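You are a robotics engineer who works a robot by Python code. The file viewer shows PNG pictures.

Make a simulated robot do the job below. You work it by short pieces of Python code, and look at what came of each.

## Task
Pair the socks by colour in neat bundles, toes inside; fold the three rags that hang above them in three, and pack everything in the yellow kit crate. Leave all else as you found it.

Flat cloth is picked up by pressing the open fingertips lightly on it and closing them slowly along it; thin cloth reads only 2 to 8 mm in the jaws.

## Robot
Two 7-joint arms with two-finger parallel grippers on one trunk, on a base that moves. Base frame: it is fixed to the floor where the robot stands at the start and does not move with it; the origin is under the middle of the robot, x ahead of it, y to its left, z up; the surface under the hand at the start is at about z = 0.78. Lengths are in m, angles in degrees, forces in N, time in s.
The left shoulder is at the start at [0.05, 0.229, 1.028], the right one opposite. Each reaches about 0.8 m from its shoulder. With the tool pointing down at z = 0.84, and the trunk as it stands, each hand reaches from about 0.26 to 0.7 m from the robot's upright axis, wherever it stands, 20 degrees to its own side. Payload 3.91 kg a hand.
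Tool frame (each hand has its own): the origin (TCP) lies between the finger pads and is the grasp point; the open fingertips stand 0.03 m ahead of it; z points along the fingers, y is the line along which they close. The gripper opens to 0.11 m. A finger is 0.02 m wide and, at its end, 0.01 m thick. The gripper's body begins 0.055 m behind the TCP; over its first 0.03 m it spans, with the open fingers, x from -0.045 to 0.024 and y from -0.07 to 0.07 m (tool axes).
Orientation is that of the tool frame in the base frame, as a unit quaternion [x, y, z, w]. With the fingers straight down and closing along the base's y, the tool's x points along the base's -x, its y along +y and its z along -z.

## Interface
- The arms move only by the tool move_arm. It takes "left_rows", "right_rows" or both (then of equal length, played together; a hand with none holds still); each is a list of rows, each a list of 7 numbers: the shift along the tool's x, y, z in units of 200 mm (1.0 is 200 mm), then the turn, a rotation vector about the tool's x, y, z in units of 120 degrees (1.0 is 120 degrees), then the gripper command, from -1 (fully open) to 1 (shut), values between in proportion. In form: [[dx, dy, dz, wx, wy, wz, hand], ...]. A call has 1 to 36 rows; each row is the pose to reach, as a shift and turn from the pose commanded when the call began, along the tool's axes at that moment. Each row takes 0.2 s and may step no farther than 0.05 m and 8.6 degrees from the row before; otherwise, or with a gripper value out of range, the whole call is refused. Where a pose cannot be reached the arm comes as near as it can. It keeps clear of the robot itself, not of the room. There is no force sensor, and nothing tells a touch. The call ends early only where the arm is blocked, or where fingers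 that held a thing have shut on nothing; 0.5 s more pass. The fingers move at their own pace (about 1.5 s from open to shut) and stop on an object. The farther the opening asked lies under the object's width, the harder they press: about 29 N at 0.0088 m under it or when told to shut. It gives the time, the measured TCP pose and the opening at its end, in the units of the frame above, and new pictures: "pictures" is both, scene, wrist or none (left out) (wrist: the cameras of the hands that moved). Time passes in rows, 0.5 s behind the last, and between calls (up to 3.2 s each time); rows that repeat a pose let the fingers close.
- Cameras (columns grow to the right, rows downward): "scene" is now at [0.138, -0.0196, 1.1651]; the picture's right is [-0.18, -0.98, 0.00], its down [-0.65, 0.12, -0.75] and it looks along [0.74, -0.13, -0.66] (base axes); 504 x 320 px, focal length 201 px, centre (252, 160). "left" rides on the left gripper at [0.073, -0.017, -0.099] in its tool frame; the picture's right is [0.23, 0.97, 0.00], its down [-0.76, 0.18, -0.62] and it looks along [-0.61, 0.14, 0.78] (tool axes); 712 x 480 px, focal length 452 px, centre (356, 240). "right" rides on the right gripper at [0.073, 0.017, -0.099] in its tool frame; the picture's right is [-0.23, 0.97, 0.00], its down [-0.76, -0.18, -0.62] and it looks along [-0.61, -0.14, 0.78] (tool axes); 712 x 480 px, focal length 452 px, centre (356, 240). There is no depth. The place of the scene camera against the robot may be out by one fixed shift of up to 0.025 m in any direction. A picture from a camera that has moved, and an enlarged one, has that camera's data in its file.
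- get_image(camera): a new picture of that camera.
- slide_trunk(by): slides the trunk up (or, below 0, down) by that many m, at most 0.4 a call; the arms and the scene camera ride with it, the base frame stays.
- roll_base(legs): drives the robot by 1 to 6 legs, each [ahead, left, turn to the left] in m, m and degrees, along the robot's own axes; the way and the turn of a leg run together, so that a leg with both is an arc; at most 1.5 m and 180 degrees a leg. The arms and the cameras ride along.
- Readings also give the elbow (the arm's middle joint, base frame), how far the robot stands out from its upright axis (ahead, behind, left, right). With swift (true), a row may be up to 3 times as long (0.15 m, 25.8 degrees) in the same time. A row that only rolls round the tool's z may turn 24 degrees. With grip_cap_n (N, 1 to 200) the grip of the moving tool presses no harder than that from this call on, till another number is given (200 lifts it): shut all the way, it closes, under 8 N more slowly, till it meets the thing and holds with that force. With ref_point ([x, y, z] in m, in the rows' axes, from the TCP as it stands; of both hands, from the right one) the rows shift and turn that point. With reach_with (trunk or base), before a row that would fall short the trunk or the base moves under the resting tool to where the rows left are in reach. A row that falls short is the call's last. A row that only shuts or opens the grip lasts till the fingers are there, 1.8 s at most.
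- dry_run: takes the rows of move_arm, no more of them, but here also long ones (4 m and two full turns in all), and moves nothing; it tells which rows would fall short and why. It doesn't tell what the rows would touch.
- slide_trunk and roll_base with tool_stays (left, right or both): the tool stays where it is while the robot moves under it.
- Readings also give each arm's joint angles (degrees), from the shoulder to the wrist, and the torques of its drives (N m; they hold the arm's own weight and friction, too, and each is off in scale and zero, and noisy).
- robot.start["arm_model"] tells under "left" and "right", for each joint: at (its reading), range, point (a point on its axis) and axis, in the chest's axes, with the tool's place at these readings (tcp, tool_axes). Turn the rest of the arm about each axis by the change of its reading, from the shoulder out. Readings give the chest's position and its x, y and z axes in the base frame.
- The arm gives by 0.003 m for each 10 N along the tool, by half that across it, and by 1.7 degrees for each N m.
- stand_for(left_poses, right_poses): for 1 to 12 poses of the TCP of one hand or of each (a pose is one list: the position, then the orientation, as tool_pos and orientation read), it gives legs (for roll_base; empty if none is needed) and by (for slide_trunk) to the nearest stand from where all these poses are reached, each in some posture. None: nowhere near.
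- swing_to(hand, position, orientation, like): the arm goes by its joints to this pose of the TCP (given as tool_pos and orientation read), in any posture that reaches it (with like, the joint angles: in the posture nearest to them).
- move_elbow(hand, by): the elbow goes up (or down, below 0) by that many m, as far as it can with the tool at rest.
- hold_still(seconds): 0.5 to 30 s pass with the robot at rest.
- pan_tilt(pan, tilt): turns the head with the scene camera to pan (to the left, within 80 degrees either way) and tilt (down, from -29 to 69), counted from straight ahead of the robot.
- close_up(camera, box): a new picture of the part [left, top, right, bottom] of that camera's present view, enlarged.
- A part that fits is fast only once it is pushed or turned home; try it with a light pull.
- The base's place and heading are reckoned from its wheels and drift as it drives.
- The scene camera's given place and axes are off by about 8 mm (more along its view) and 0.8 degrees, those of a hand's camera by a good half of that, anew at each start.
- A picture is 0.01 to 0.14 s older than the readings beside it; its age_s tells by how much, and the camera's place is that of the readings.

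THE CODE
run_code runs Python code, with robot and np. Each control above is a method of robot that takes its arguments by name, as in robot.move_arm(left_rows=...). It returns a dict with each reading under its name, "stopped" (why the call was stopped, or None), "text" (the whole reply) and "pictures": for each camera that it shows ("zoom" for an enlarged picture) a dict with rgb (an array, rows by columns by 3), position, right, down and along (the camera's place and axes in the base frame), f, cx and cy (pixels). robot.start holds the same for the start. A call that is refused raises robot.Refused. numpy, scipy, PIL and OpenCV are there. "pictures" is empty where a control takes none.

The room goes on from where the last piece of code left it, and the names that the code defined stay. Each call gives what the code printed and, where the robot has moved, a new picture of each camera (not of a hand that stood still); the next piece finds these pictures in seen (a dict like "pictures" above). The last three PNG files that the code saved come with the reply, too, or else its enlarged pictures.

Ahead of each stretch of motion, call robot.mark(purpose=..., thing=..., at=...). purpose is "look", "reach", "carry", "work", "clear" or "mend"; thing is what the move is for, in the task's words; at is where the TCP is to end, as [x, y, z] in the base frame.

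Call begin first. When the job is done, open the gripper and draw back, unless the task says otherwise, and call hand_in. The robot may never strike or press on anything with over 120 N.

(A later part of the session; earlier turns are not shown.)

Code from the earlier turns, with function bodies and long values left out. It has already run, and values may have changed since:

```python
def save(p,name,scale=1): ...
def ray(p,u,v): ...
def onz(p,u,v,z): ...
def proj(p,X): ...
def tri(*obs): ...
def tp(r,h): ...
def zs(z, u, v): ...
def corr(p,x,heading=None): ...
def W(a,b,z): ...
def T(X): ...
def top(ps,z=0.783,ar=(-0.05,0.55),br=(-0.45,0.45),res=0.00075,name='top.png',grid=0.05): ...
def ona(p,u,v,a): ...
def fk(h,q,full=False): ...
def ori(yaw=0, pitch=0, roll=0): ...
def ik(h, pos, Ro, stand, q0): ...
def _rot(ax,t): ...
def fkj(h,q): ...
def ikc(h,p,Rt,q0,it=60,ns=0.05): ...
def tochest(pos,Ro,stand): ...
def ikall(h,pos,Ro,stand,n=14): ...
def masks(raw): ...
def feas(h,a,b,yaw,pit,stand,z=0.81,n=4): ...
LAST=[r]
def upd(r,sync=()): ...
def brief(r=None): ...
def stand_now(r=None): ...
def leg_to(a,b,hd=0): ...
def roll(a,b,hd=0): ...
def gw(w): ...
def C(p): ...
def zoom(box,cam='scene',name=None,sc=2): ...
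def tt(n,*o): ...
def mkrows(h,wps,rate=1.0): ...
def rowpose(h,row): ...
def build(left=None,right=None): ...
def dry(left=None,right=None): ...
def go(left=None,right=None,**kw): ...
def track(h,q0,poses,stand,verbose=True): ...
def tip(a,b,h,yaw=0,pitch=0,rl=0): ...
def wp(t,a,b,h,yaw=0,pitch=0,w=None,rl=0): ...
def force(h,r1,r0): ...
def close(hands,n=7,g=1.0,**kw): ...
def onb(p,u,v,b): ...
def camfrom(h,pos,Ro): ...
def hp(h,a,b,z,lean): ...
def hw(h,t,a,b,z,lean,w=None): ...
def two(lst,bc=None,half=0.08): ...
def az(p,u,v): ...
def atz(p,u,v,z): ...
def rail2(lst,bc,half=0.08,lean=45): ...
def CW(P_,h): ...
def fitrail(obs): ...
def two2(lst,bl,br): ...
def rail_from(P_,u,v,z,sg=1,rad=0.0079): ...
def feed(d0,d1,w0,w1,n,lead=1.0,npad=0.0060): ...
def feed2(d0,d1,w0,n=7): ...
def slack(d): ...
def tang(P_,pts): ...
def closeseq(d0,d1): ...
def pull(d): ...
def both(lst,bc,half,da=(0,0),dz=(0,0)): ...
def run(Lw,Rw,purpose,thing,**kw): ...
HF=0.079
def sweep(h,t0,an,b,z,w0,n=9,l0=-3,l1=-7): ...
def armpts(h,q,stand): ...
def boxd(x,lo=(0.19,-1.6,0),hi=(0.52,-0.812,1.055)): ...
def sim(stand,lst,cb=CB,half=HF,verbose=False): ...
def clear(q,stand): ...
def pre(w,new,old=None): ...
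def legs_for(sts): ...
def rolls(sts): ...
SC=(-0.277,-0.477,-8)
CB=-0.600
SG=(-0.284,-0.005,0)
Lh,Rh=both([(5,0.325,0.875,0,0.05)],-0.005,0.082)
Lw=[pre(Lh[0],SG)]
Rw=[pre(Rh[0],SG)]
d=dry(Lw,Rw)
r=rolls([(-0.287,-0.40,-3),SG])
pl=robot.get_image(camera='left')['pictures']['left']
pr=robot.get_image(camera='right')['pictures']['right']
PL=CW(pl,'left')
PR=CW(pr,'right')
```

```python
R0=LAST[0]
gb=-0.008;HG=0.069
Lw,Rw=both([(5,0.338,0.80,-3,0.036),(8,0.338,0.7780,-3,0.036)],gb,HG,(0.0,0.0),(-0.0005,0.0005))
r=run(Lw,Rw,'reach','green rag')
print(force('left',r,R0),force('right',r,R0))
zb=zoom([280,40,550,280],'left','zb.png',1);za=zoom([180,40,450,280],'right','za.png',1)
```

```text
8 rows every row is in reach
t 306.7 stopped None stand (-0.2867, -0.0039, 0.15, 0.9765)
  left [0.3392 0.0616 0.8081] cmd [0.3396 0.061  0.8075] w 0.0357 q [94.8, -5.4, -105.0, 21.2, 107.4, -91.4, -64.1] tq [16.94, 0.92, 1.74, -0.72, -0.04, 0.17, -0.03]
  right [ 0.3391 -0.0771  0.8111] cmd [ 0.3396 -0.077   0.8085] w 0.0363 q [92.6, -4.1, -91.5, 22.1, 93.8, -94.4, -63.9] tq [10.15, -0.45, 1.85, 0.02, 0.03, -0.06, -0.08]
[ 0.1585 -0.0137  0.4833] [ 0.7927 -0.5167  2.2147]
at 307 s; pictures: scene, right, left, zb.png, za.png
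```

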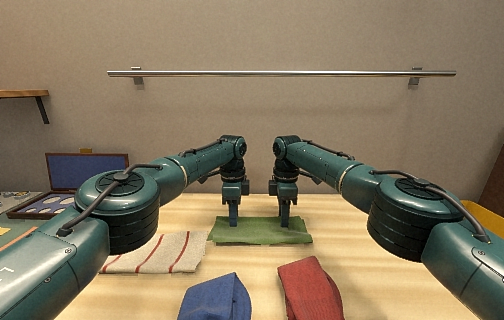

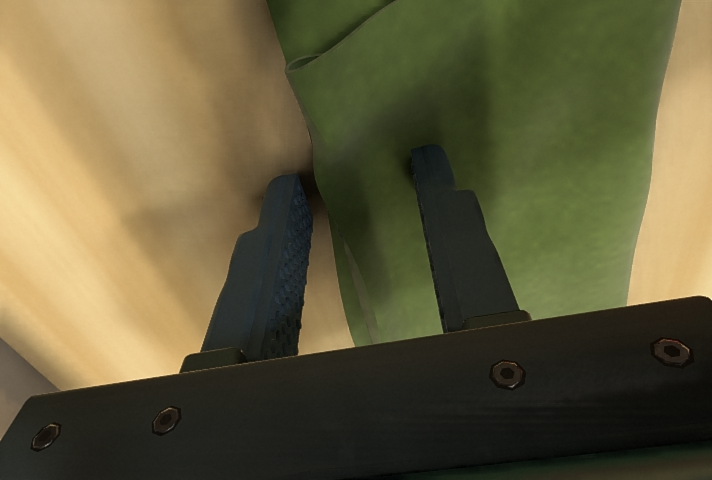

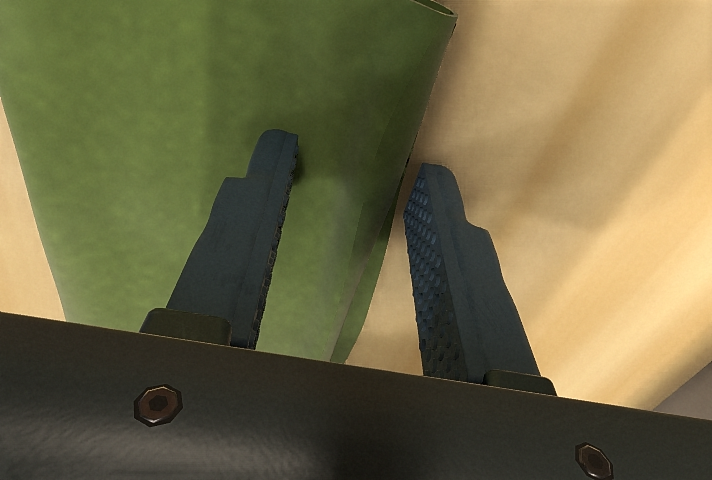

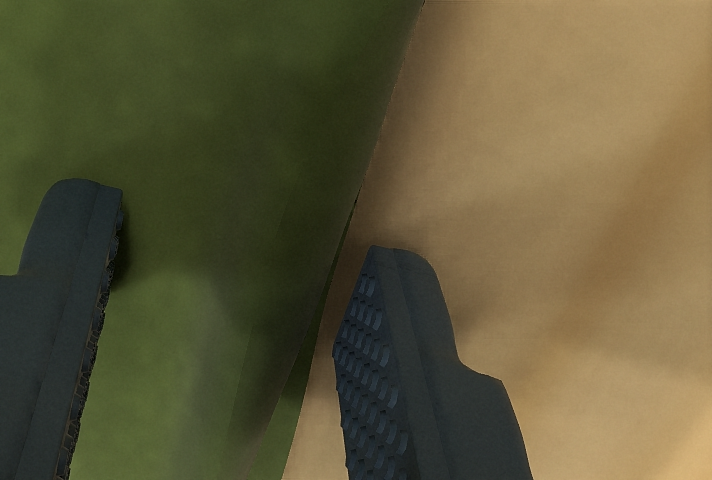

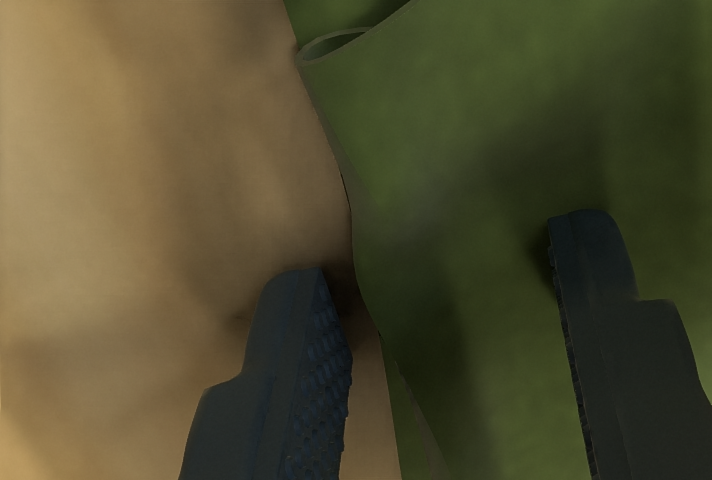

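```python
Lw=[hw('left',1,0.338,gb+HG,0.7757,-3.5,0.036)]+sweep('left',1,0.320,gb+HG,0.7757,0.036,7,-3.5,-7)
Rw=[hw('right',1,0.338,gb-HG,0.778,-3.5,0.036)]+sweep('right',1,0.320,gb-HG,0.778,0.036,7,-3.5,-7)
r=run(Lw,Rw,'work','green rag')
print(force('left',r,R0),force('right',r,R0))
zb=zoom([280,0,550,240],'left','zb.png',1);za=zoom([200,0,470,240],'right','za.png',1)
```

```text
9 rows every row is in reach
t 313.7 stopped None stand (-0.2867, -0.0039, 0.15, 0.9762)
  left [0.3262 0.0609 0.8082] cmd [0.3267 0.061  0.8055] w 0.0085 q [94.4, -6.6, -104.8, 19.0, 108.8, -95.5, -64.8] tq [14.32, 0.84, 1.02, -0.61, -0.05, -0.08, -0.1]
  right [ 0.3267 -0.0762  0.8115] cmd [ 0.3267 -0.077   0.8078] w 0.0059 q [92.4, -4.4, -90.5, 21.5, 94.5, -97.9, -63.9] tq [9.09, 0.7, 1.61, 0.33, -0.02, -0.36, 0.0]
[ 1.8099 -0.6996  4.6234] [2.3473 0.8115 3.6553]
at 314 s; pictures: scene, right, left, zb.png, za.png
```

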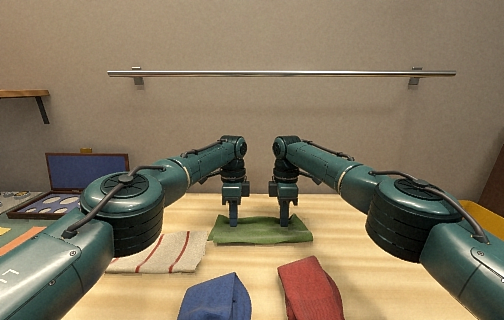

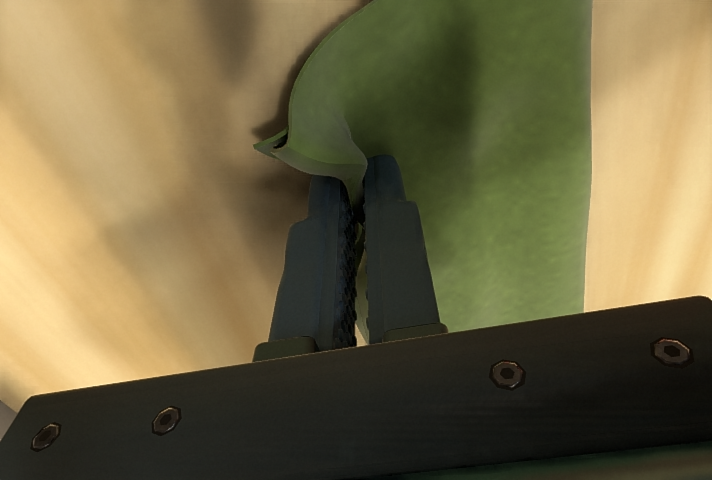

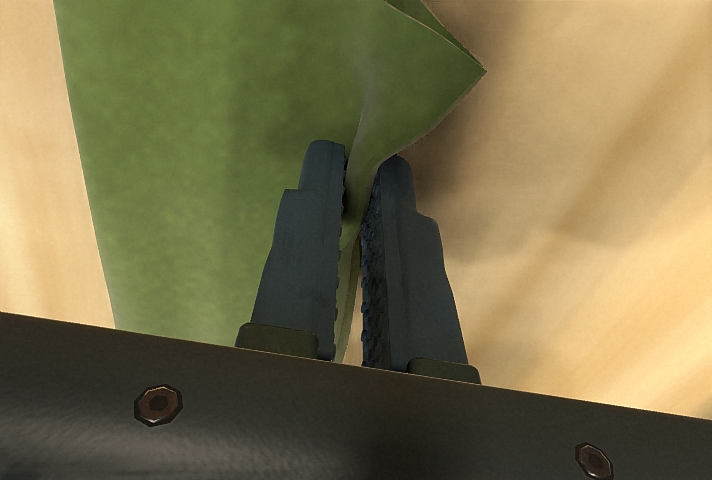

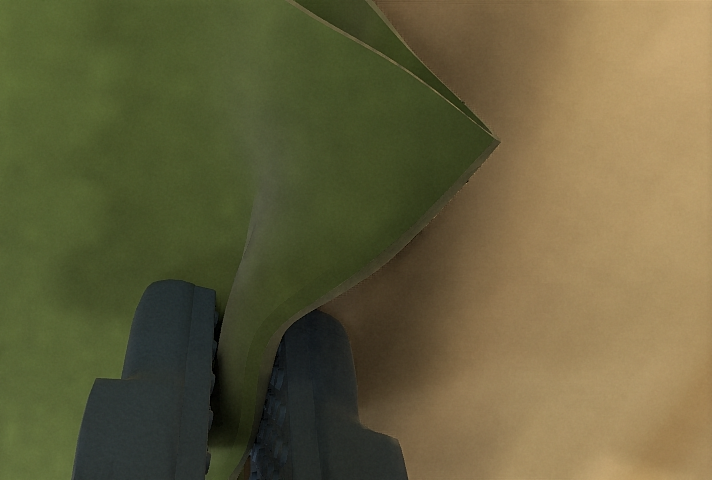

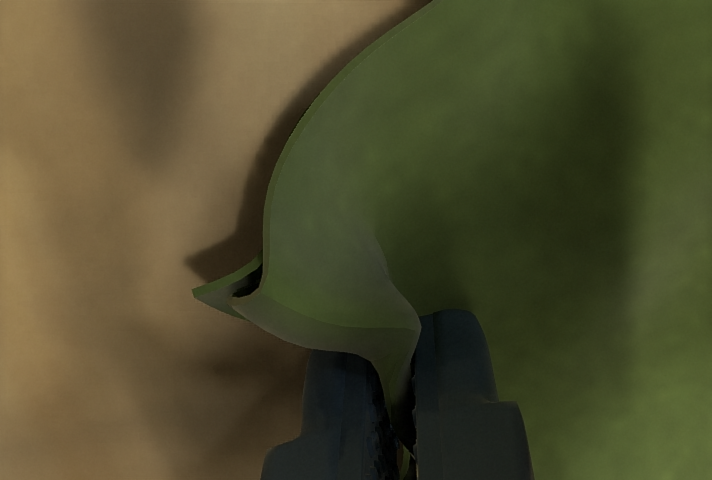

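```python
Lh,Rh=both([(11,0.287,0.89,0,None)],CB,HG)
Lw,Rw=both([(3,0.316,0.805,-5,None),(6,0.305,0.85,-2,None,gb-0.008)],gb,HG)
Lw.append(pre(Lh[0],SC));Rw.append(pre(Rh[0],SC))
print(T(Lw[-1][1]),T(Rw[-1][1]))
r=run(Lw,Rw,'carry','green rag')
zs_=zoom([180,170,380,290],name='z.png',sc=2)
```

```text
[0.2793 0.0226 0.92  ] [ 0.2988 -0.114   0.92  ]
11 rows every row is in reach
t 316.3 stopped None stand (-0.2867, -0.0039, 0.15, 0.9771)
  left [0.279  0.0233 0.9194] cmd [0.2793 0.0226 0.92  ] w 0.0081 q [110.6, 3.4, -104.0, 50.5, 113.8, -93.8, -36.5] tq [15.89, 1.69, 4.07, -2.02, -0.08, 0.21, -0.12]
  right [ 0.2989 -0.1139  0.9203] cmd [ 0.2988 -0.114   0.92  ] w 0.0032 q [103.0, 13.4, -87.7, 52.3, 96.8, -102.1, -58.2] tq [11.17, 0.97, 4.64, -0.13, 0.01, -0.05, 0.06]
at 316 s; pictures: scene, right, left, z.png
```

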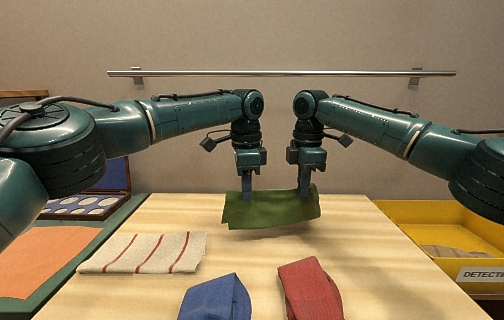

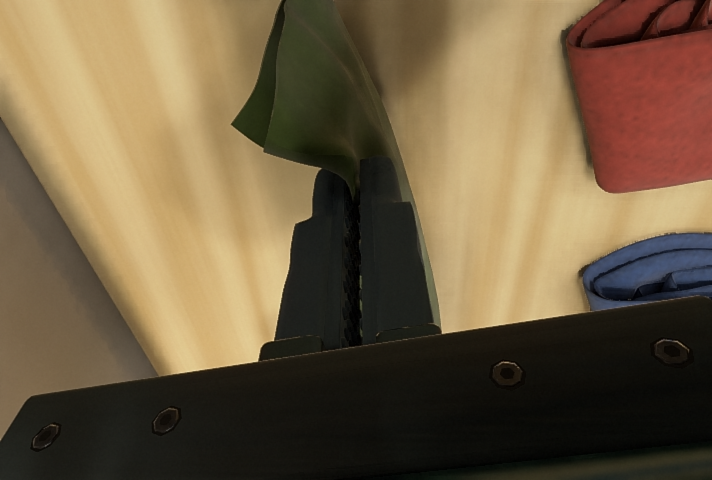

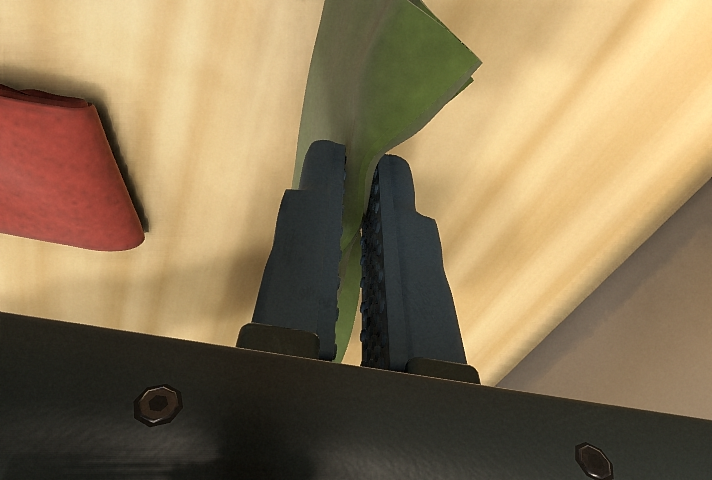

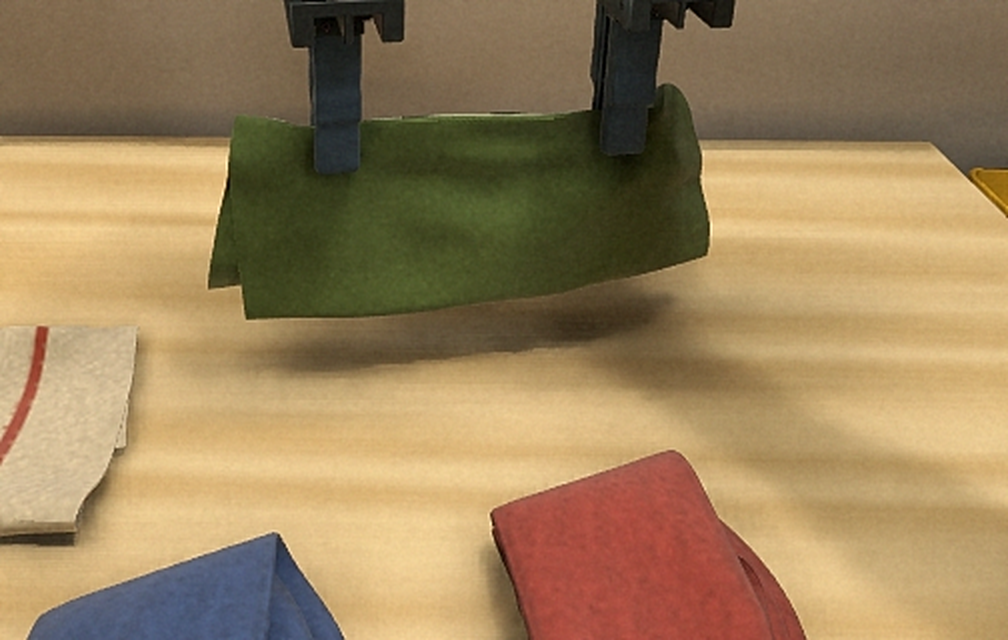

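```python
robot.mark(purpose='carry',thing='green rag',at=[float(x) for x in W(0.287,CB,0.92)])
r=rolls([(-0.289,-0.39,-3),SC]);print(r['stopped']);brief()
print(clear(r['right_joint angles'],stand_now()))
pl=robot.get_image(camera='left')['pictures']['left'];pr=robot.get_image(camera='right')['pictures']['right']
PL=CW(pl,'left');PR=CW(pr,'right')
a1=top([PR],z=0.757,ar=(0.18,0.52),br=(-0.80,-0.40),res=0.0006,name='t1.png',grid=0.05)
a2=top([PL],z=0.757,ar=(0.18,0.52),br=(-0.80,-0.40),res=0.0006,name='t2.png',grid=0.05)
```

```text
None
t 321.5 stopped None stand (-0.2746, -0.4759, -7.95, 0.9773)
  left [ 0.2881 -0.5255  0.9195] cmd [ 0.2881 -0.5255  0.9195] w 0.0081 q [110.6, 3.2, -103.9, 50.3, 113.8, -93.8, -36.5] tq [15.89, 2.27, 4.0, -1.39, -0.05, 0.3, -0.07]
  right [ 0.2888 -0.6631  0.92  ] cmd [ 0.2888 -0.6631  0.92  ] w 0.0032 q [102.9, 13.3, -87.7, 52.2, 96.8, -102.1, -58.2] tq [11.3, 0.9, 4.61, 0.03, 0.04, 0.0, 0.0]
0.075
at 322 s; pictures: scene, right, left, t1.png, t2.png
```

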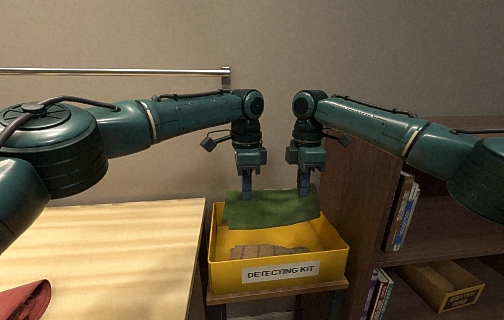

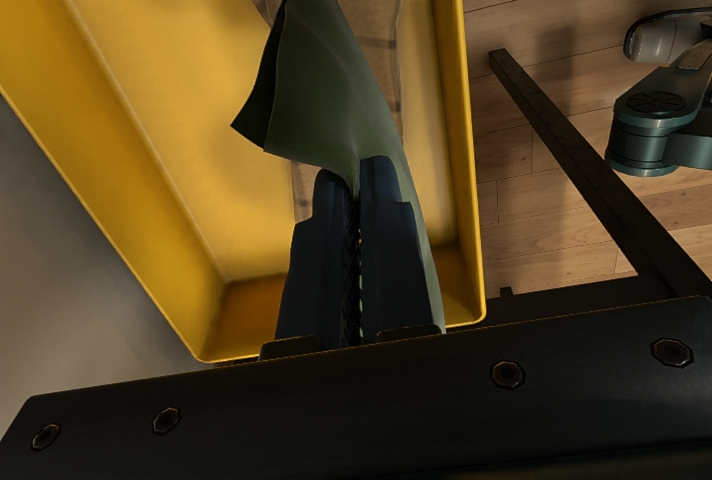

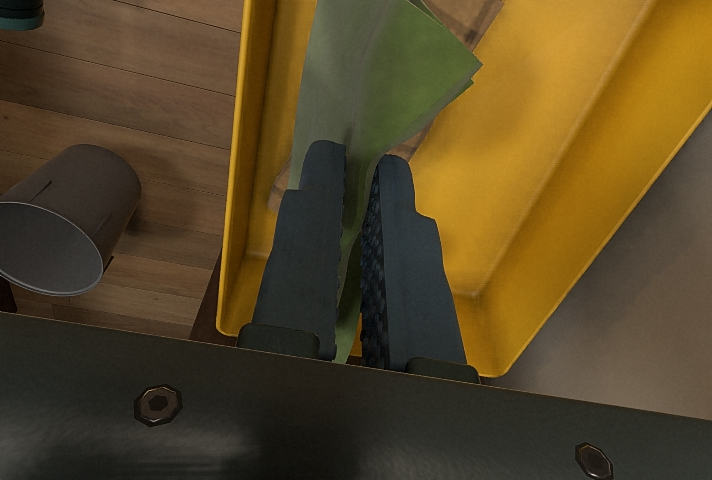

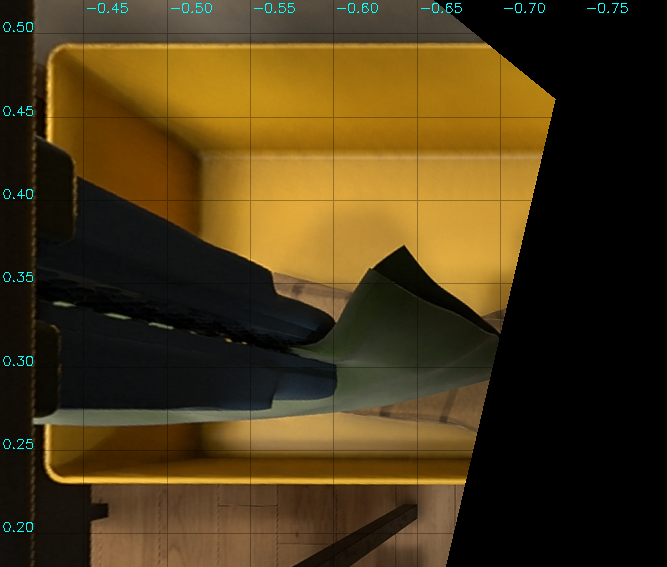

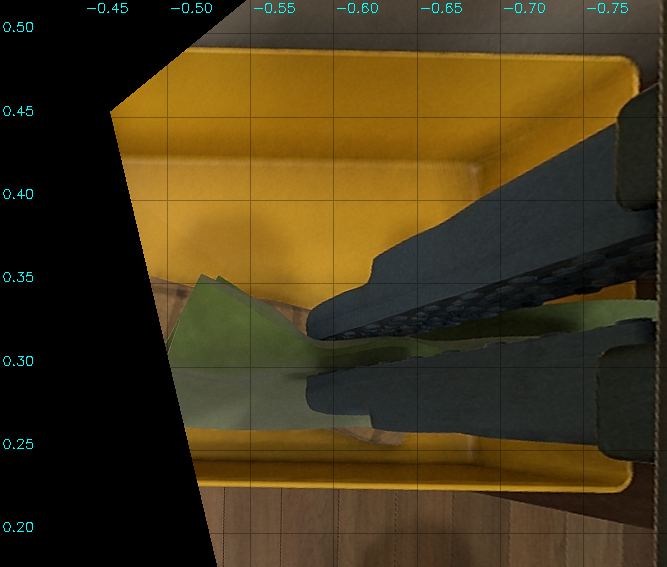

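```python
R0=LAST[0]
Lw,Rw=both([(4,0.280,0.80,0,None),(7,0.279,0.750,0,None),(9,0.296,0.722,0,None),(11,0.318,0.698,0,None),(13,0.334,0.681,1,None),(15,0.340,0.671,2,None)],CB,HG)
r=run(Lw,Rw,'carry','green rag')
print(clear(r['right_joint angles'],stand_now()),force('left',r,R0),force('right',r,R0))
PL=CW(r['pictures']['left'],'left');PR=CW(r['pictures']['right'],'right')
```

```text
15 rows every row is in reach
t 324.9 stopped None stand (-0.2745, -0.4763, -7.95, 0.9768)
  left [ 0.3392 -0.5315  0.7004] cmd [ 0.339 -0.531  0.701] w 0.0081 q [86.2, -6.5, -109.9, 28.1, 104.4, -76.1, -48.0] tq [17.06, 0.03, 2.53, -0.91, -0.11, 0.28, -0.07]
  right [ 0.3394 -0.6696  0.7011] cmd [ 0.339 -0.669  0.701] w 0.0032 q [82.4, 3.3, -92.9, 30.6, 88.1, -80.2, -70.4] tq [12.19, 0.74, 2.93, 0.88, -0.01, 0.1, 0.07]
0.086 [ 0.4272  0.7938 -1.509 ] [-0.4565 -0.061  -0.5222]
at 325 s; pictures: scene, right, left
```

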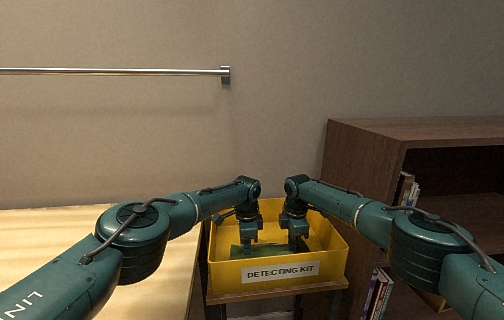

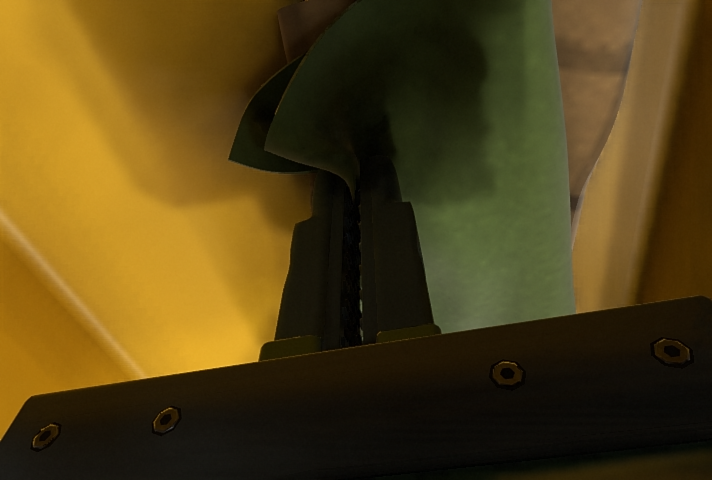

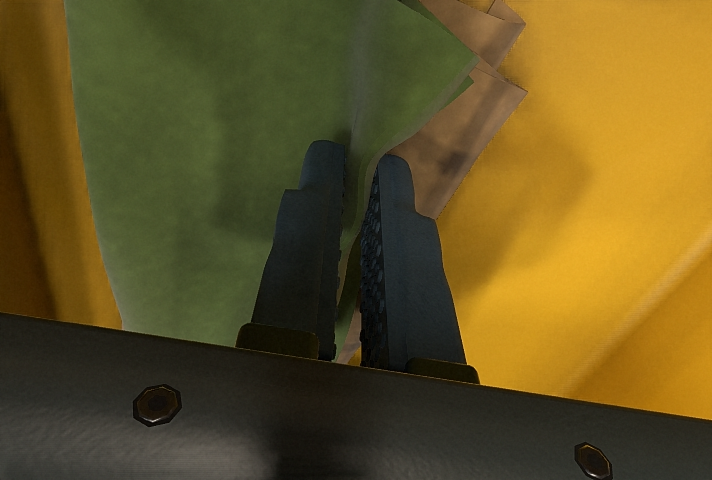

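```python
Lw,Rw=both([(1,0.342,0.671,2,0.014),(4,0.358,0.674,5,0.045),(6,0.362,0.695,7,0.052),(11,0.310,0.79,4,0.055)],CB,HG)
r=run(Lw,Rw,'clear','green rag')
PL=CW(r['pictures']['left'],'left');PR=CW(r['pictures']['right'],'right')
a1=top([PR],z=0.672,ar=(0.22,0.42),br=(-0.75,-0.45),res=0.0004,name='t1.png',grid=0.02)
a2=top([PL],z=0.672,ar=(0.22,0.42),br=(-0.75,-0.45),res=0.0004,name='t2.png',grid=0.02)
zs_=zoom([215,225,325,275],name='z.png',sc=2)
```

```text
11 rows every row is in reach
t 327.7 stopped None stand (-0.2745, -0.4763, -7.95, 0.9772)
  left [ 0.308  -0.5317  0.8204] cmd [ 0.3079 -0.531   0.8199] w 0.0553 q [102.5, 3.3, -108.9, 53.6, 107.4, -81.1, -34.5] tq [15.86, 0.76, 4.22, -1.76, -0.02, 0.19, -0.15]
  right [ 0.3081 -0.6698  0.8203] cmd [ 0.3079 -0.669   0.8199] w 0.0555 q [94.0, 16.2, -91.2, 57.2, 91.1, -88.6, -57.0] tq [11.01, 0.17, 5.25, 0.16, 0.08, -0.03, -0.05]
at 328 s; pictures: scene, right, left, t1.png, t2.png, z.png
```

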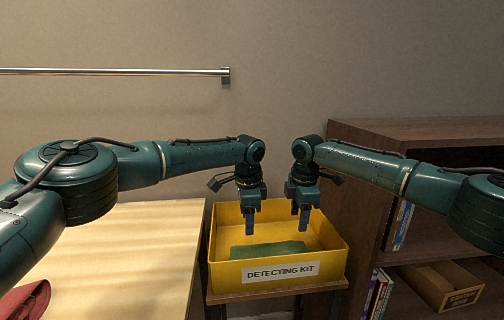

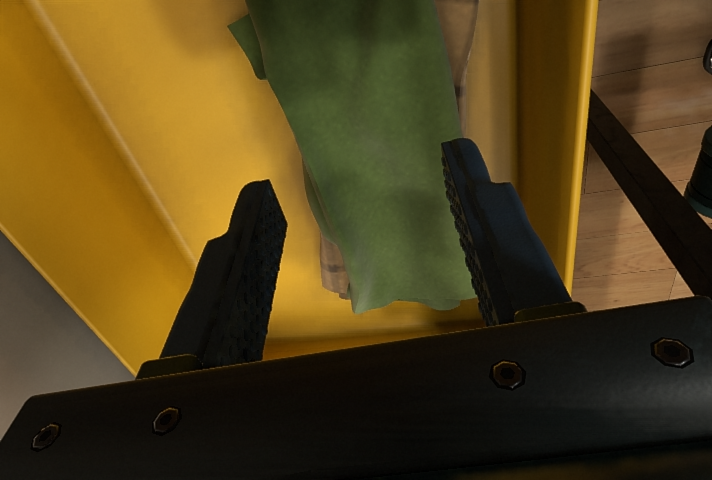

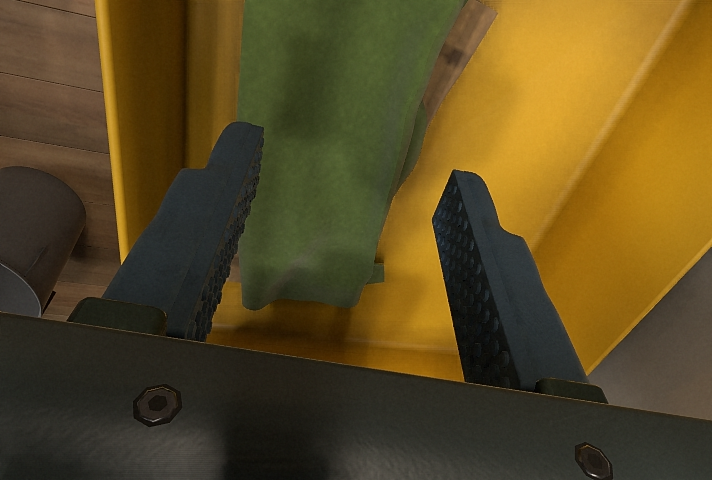

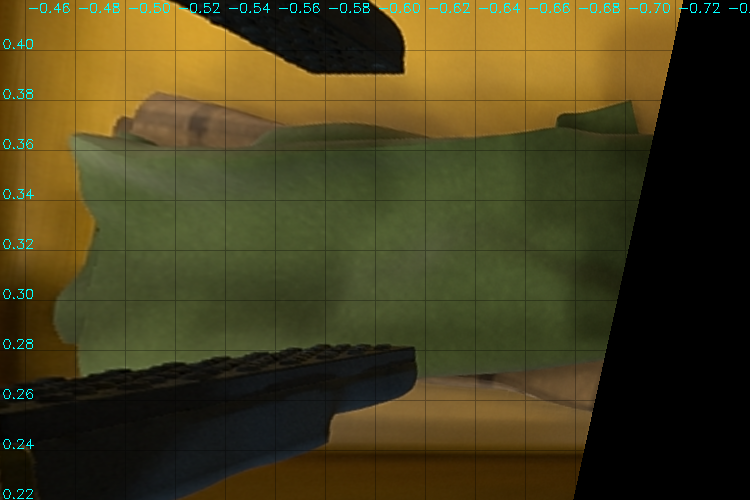

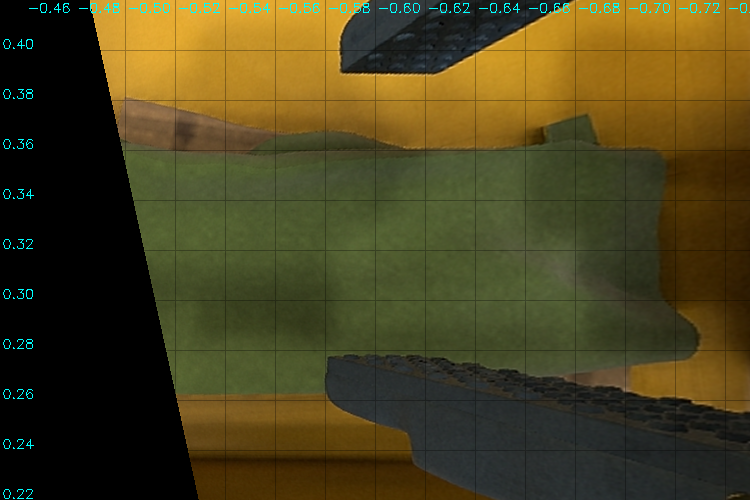

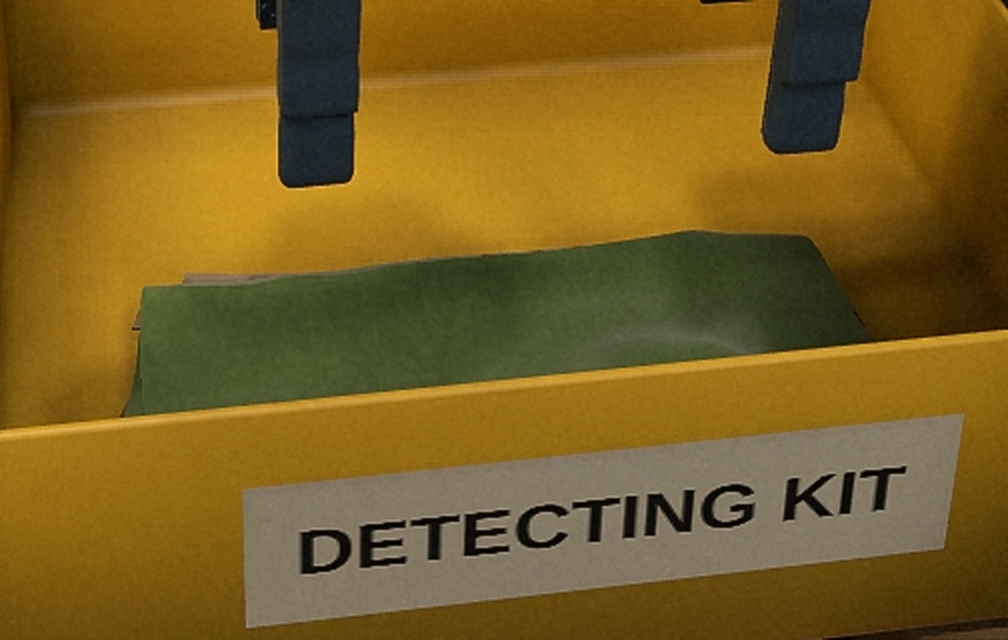

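```python
SW=(-0.288,0.20,0)
Lh,Rh=both([(5,0.258,0.875,0,0.05)],0.255,0.072)
Lw=[pre(Lh[0],SW)];Rw=[pre(Rh[0],SW)]
print(T(Lw[0][1]),T(Rw[0][1]))
print(sim(SW+(0.977,),[(0.258,0.875,0),(0.265,0.778,-3),(0.25,0.778,-7)],0.255,0.072))
d=dry(Lw,Rw);assert 'every row' in d['text']
robot.mark(purpose='reach',thing='striped rag',at=[float(x) for x in Lh[0][1]])
r=go(Lw,Rw,pictures='none')
r=rolls([(-0.287,-0.40,-3),SW]);print(r['stopped']);brief()
pl=robot.get_image(camera='left')['pictures']['left'];pr=robot.get_image(camera='right')['pictures']['right']
PL=CW(pl,'left');PR=CW(pr,'right')
a1=top([PR],z=0.784,ar=(0.13,0.33),br=(0.10,0.42),res=0.0004,name='t1.png',grid=0.02)
a2=top([PL],z=0.784,ar=(0.13,0.33),br=(0.10,0.42),res=0.0004,name='t2.png',grid=0.02)
zs_=zoom([140,200,310,300],name='z.png',sc=2)
```

```text
[ 0.2838 -0.426   0.905 ] [ 0.2639 -0.5687  0.905 ]
{'left': [np.float64(0.0), np.float64(0.0), np.float64(0.0), ('elb', 69)], 'right': [np.float64(0.0), np.float64(0.0), np.float64(0.0), ('elb', 56)], 'clear': [0.777, 0.78, 0.78]}
5 rows every row is in reach
None
t 336.1 stopped None stand (-0.2887, 0.2064, -0.15, 0.9771)
  left [0.2586 0.3263 0.9049] cmd [0.2586 0.3263 0.9049] w 0.0491 q [112.1, 22.3, -105.2, 70.8, 111.3, -90.5, -43.9] tq [15.07, 0.11, 4.86, -1.66, -0.07, 0.27, -0.05]
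  right [0.2581 0.1823 0.9047] cmd [0.2581 0.1823 0.9047] w 0.0495 q [102.0, 6.1, -87.5, 58.0, 98.2, -99.5, -37.4] tq [10.4, 1.58, 5.21, -0.21, 0.06, 0.06, 0.02]
at 336 s; pictures: scene, right, left, t1.png, t2.png, z.png
```

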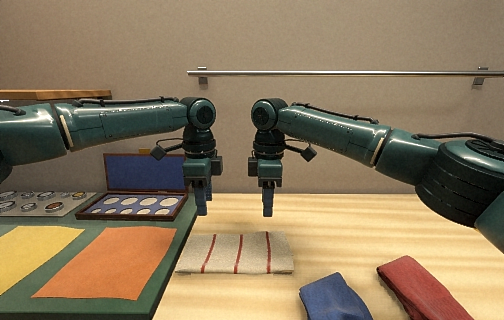

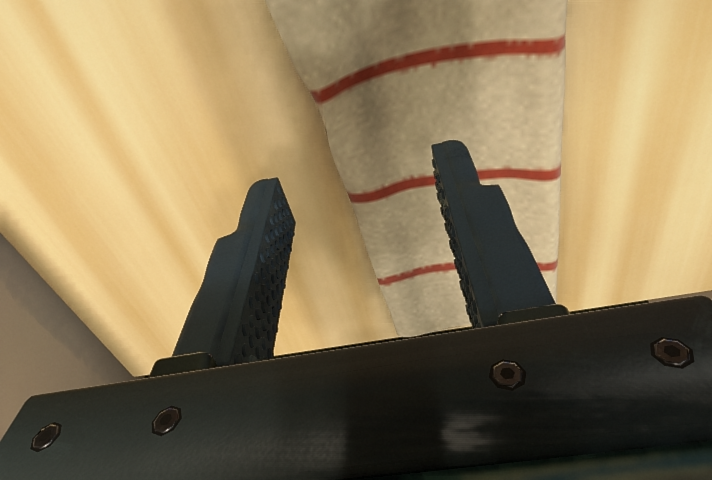

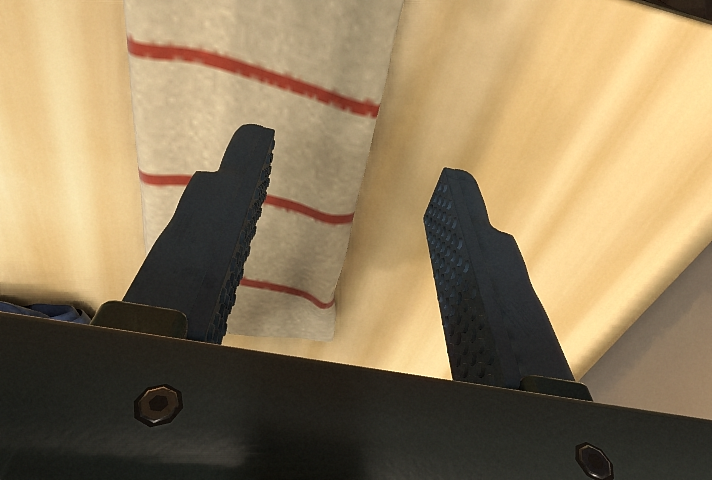

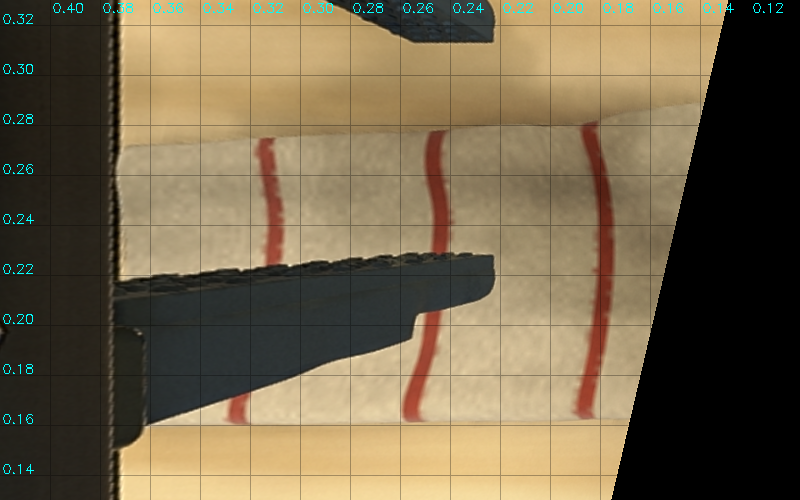

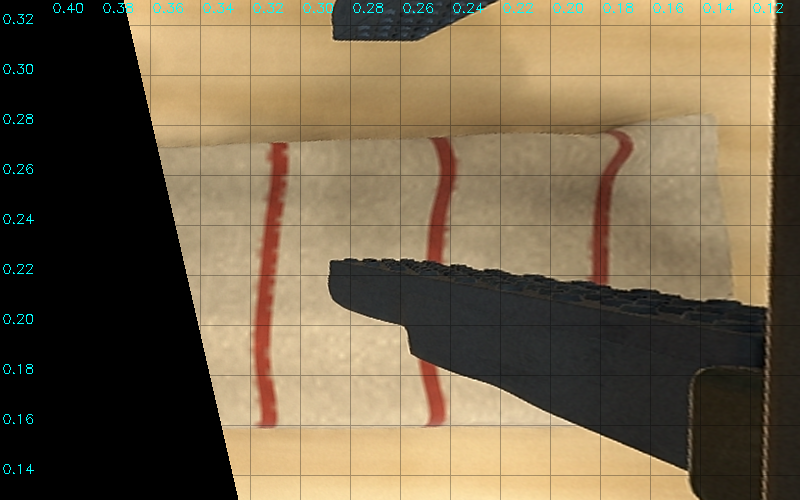

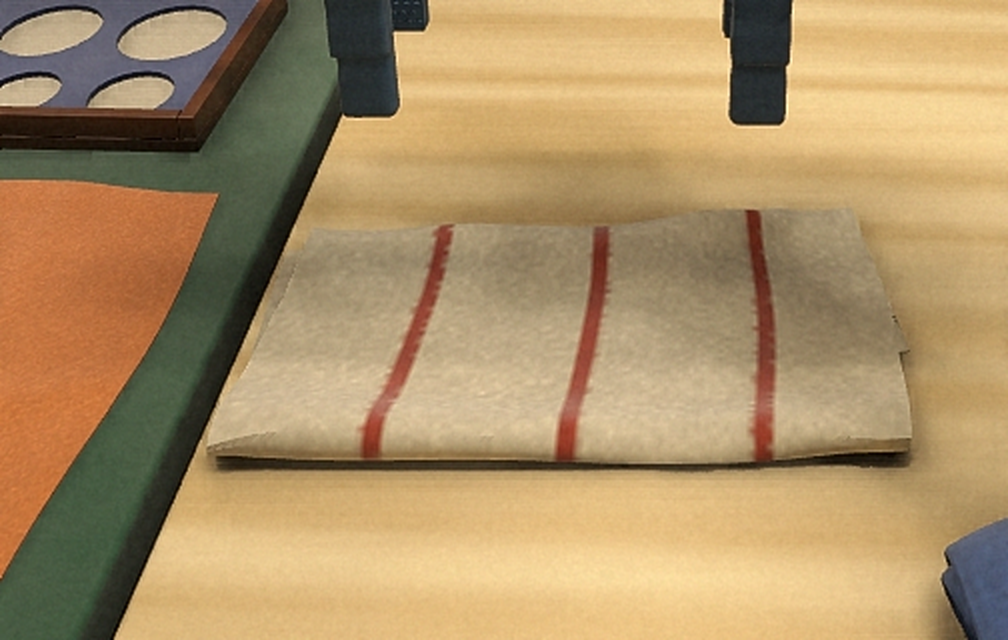

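```python
R0=LAST[0]
wb=0.253;HW=0.072
Lw,Rw=both([(5,0.2645,0.80,-3,0.036),(8,0.2645,0.7780,-3,0.036)],wb,HW,(-0.0035,0.0045),(-0.0012,0.0005))
r=run(Lw,Rw,'reach','striped rag')
print(force('left',r,R0),force('right',r,R0))
PL=CW(r['pictures']['left'],'left');PR=CW(r['pictures']['right'],'right')
```

```text
8 rows every row is in reach
t 338.1 stopped None stand (-0.2887, 0.2066, -0.15, 0.9773)
  left [0.2628 0.3249 0.8085] cmd [0.2626 0.325  0.8068] w 0.0361 q [102.6, 21.4, -108.0, 70.2, 107.9, -83.5, -44.3] tq [13.33, -0.21, 4.19, -1.14, -0.08, 0.26, -0.14]
  right [0.2707 0.1812 0.8105] cmd [0.2706 0.181  0.8085] w 0.0355 q [92.3, 4.8, -89.5, 54.3, 93.7, -93.8, -40.7] tq [9.66, 0.28, 3.92, 0.15, 0.05, -0.1, -0.04]
[0.2617 0.1845 3.2384] [ 0.9315 -0.0448  1.9851]
at 338 s; pictures: scene, right, left
```

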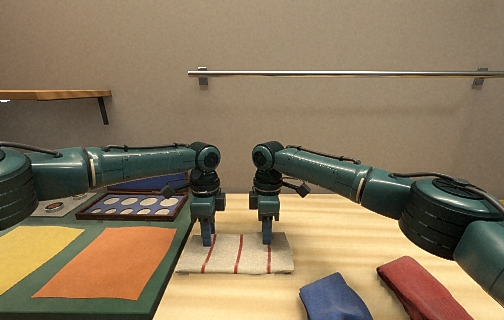

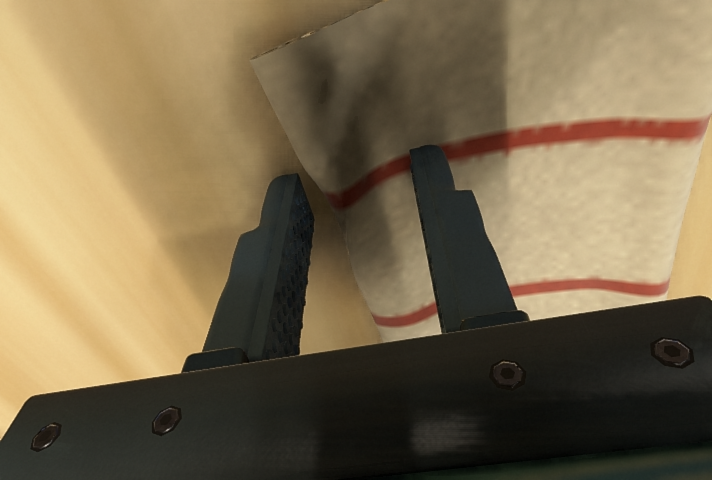

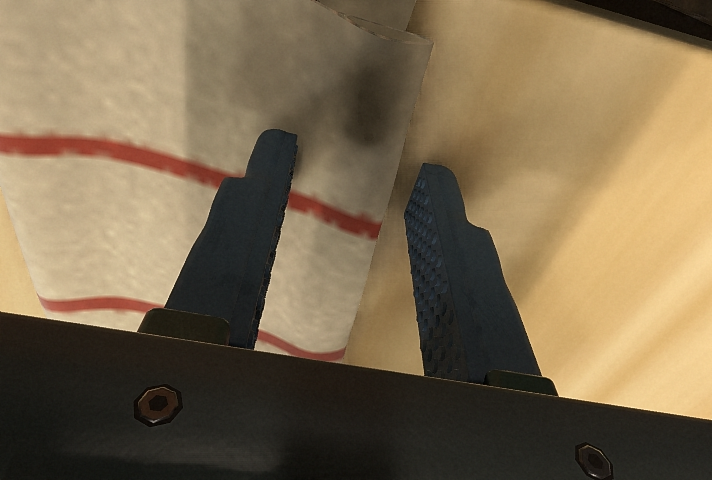

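```python
print('left hem',T(onz(PL,415,0,0.782)),T(onz(PL,405,30,0.782)),'fold',T(onz(PL,433,43,0.788)),T(onz(PL,381,232,0.786)))
print('right fold',T(onz(PR,250,60,0.788)),T(onz(PR,330,205,0.786)))
Lw=[hw('left',4,0.254,wb+HW,0.7768,-3,0.036)];Rw=[hw('right',4,0.253,wb-HW,0.7785,-3,0.036)]
r=run(Lw,Rw,'work','striped rag')
PL=CW(r['pictures']['left'],'left');PR=CW(r['pictures']['right'],'right')
zs_=zoom([140,200,310,300],name='z.png',sc=2)
```

```text
left hem [0.2636 0.3722 0.782 ] [0.2632 0.3656 0.782 ] fold [0.2695 0.3658 0.788 ] [0.2723 0.3102 0.786 ]
right fold [0.2876 0.1354 0.788 ] [0.2799 0.1842 0.786 ]
4 rows every row is in reach
t 339.2 stopped None stand (-0.2887, 0.2066, -0.15, 0.9777)
  left [0.2559 0.3247 0.8086] cmd [0.2556 0.325  0.8068] w 0.0361 q [102.9, 22.4, -107.9, 72.6, 107.7, -83.2, -43.0] tq [13.64, 0.42, 3.84, -0.4, -0.02, 0.11, -0.02]
  right [0.2555 0.1809 0.8103] cmd [0.2546 0.181  0.8085] w 0.0354 q [92.9, 7.4, -90.8, 60.8, 95.1, -92.8, -36.9] tq [9.14, 0.83, 4.32, 0.58, 0.18, -0.07, 0.06]
at 339 s; pictures: scene, right, left, z.png
```

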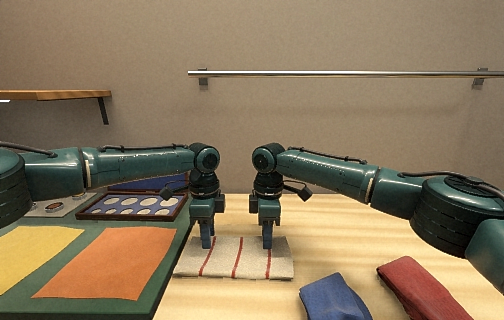

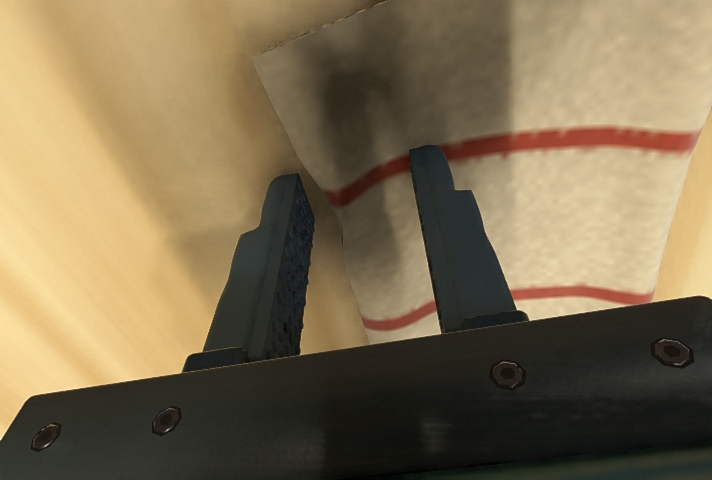

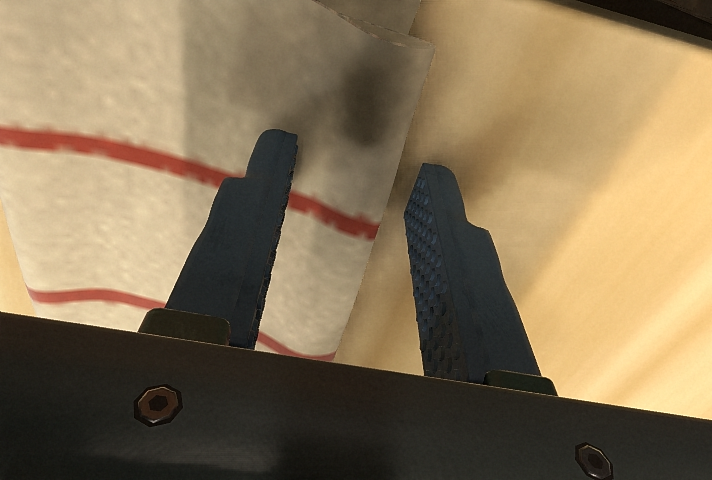

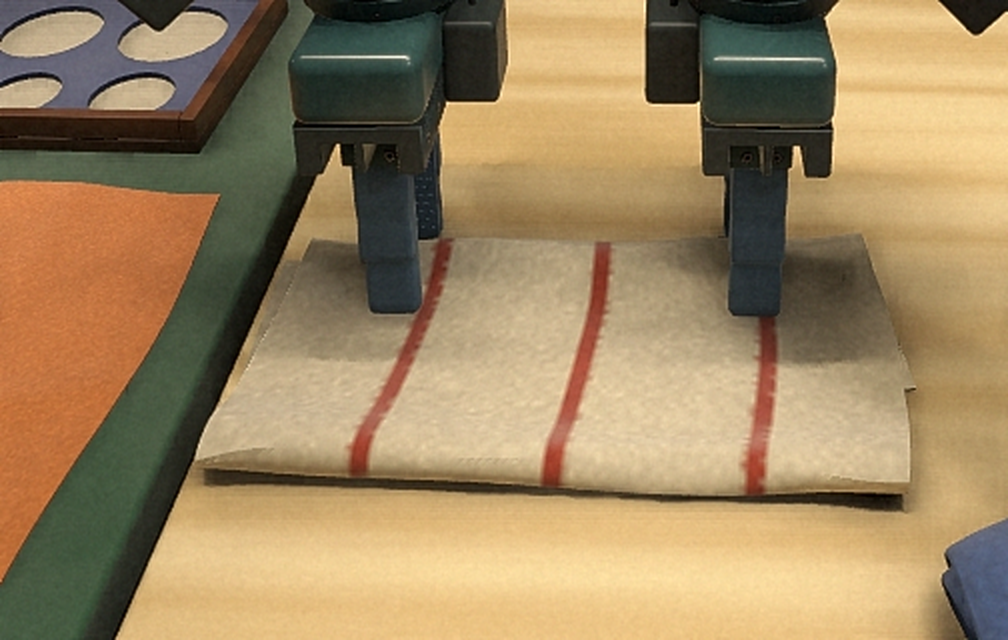

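```python
def g(h,b,z,an):
    return [hw(h,1,an+0.0245,b,z+0.008,-3,0.038),hw(h,2,an+0.0215,b,z+0.008,-3,0.043),hw(h,4,an+0.0215,b,z,-3.5,0.043)]+sweep(h,4,an,b,z,0.043,8,-3.5,-8)
Lw=g('left',wb+HW,0.7764,0.2295);Rw=g('right',wb-HW,0.7781,0.228)
r=run(Lw,Rw,'work','striped rag')
zb=zoom([280,0,550,240],'left','zb.png',1);za=zoom([200,0,470,240],'right','za.png',1)
zs_=zoom([140,200,310,300],name='z.png',sc=2)
```

```text
13 rows every row is in reach
t 347.1 stopped None stand (-0.2887, 0.2066, -0.15, 0.9768)
  left [0.2375 0.3242 0.8088] cmd [0.2367 0.325  0.8061] w 0.0036 q [103.2, 22.4, -108.4, 73.2, 111.6, -86.4, -43.0] tq [12.51, 0.66, 3.23, -0.72, -0.09, -0.24, -0.1]
  right [0.2356 0.1818 0.8111] cmd [0.2352 0.181  0.8078] w 0.0053 q [92.2, 7.8, -89.3, 62.1, 97.7, -96.4, -35.4] tq [8.61, 0.93, 3.57, 0.48, 0.15, -0.37, 0.03]
at 347 s; pictures: scene, right, left, zb.png, za.png, z.png
```

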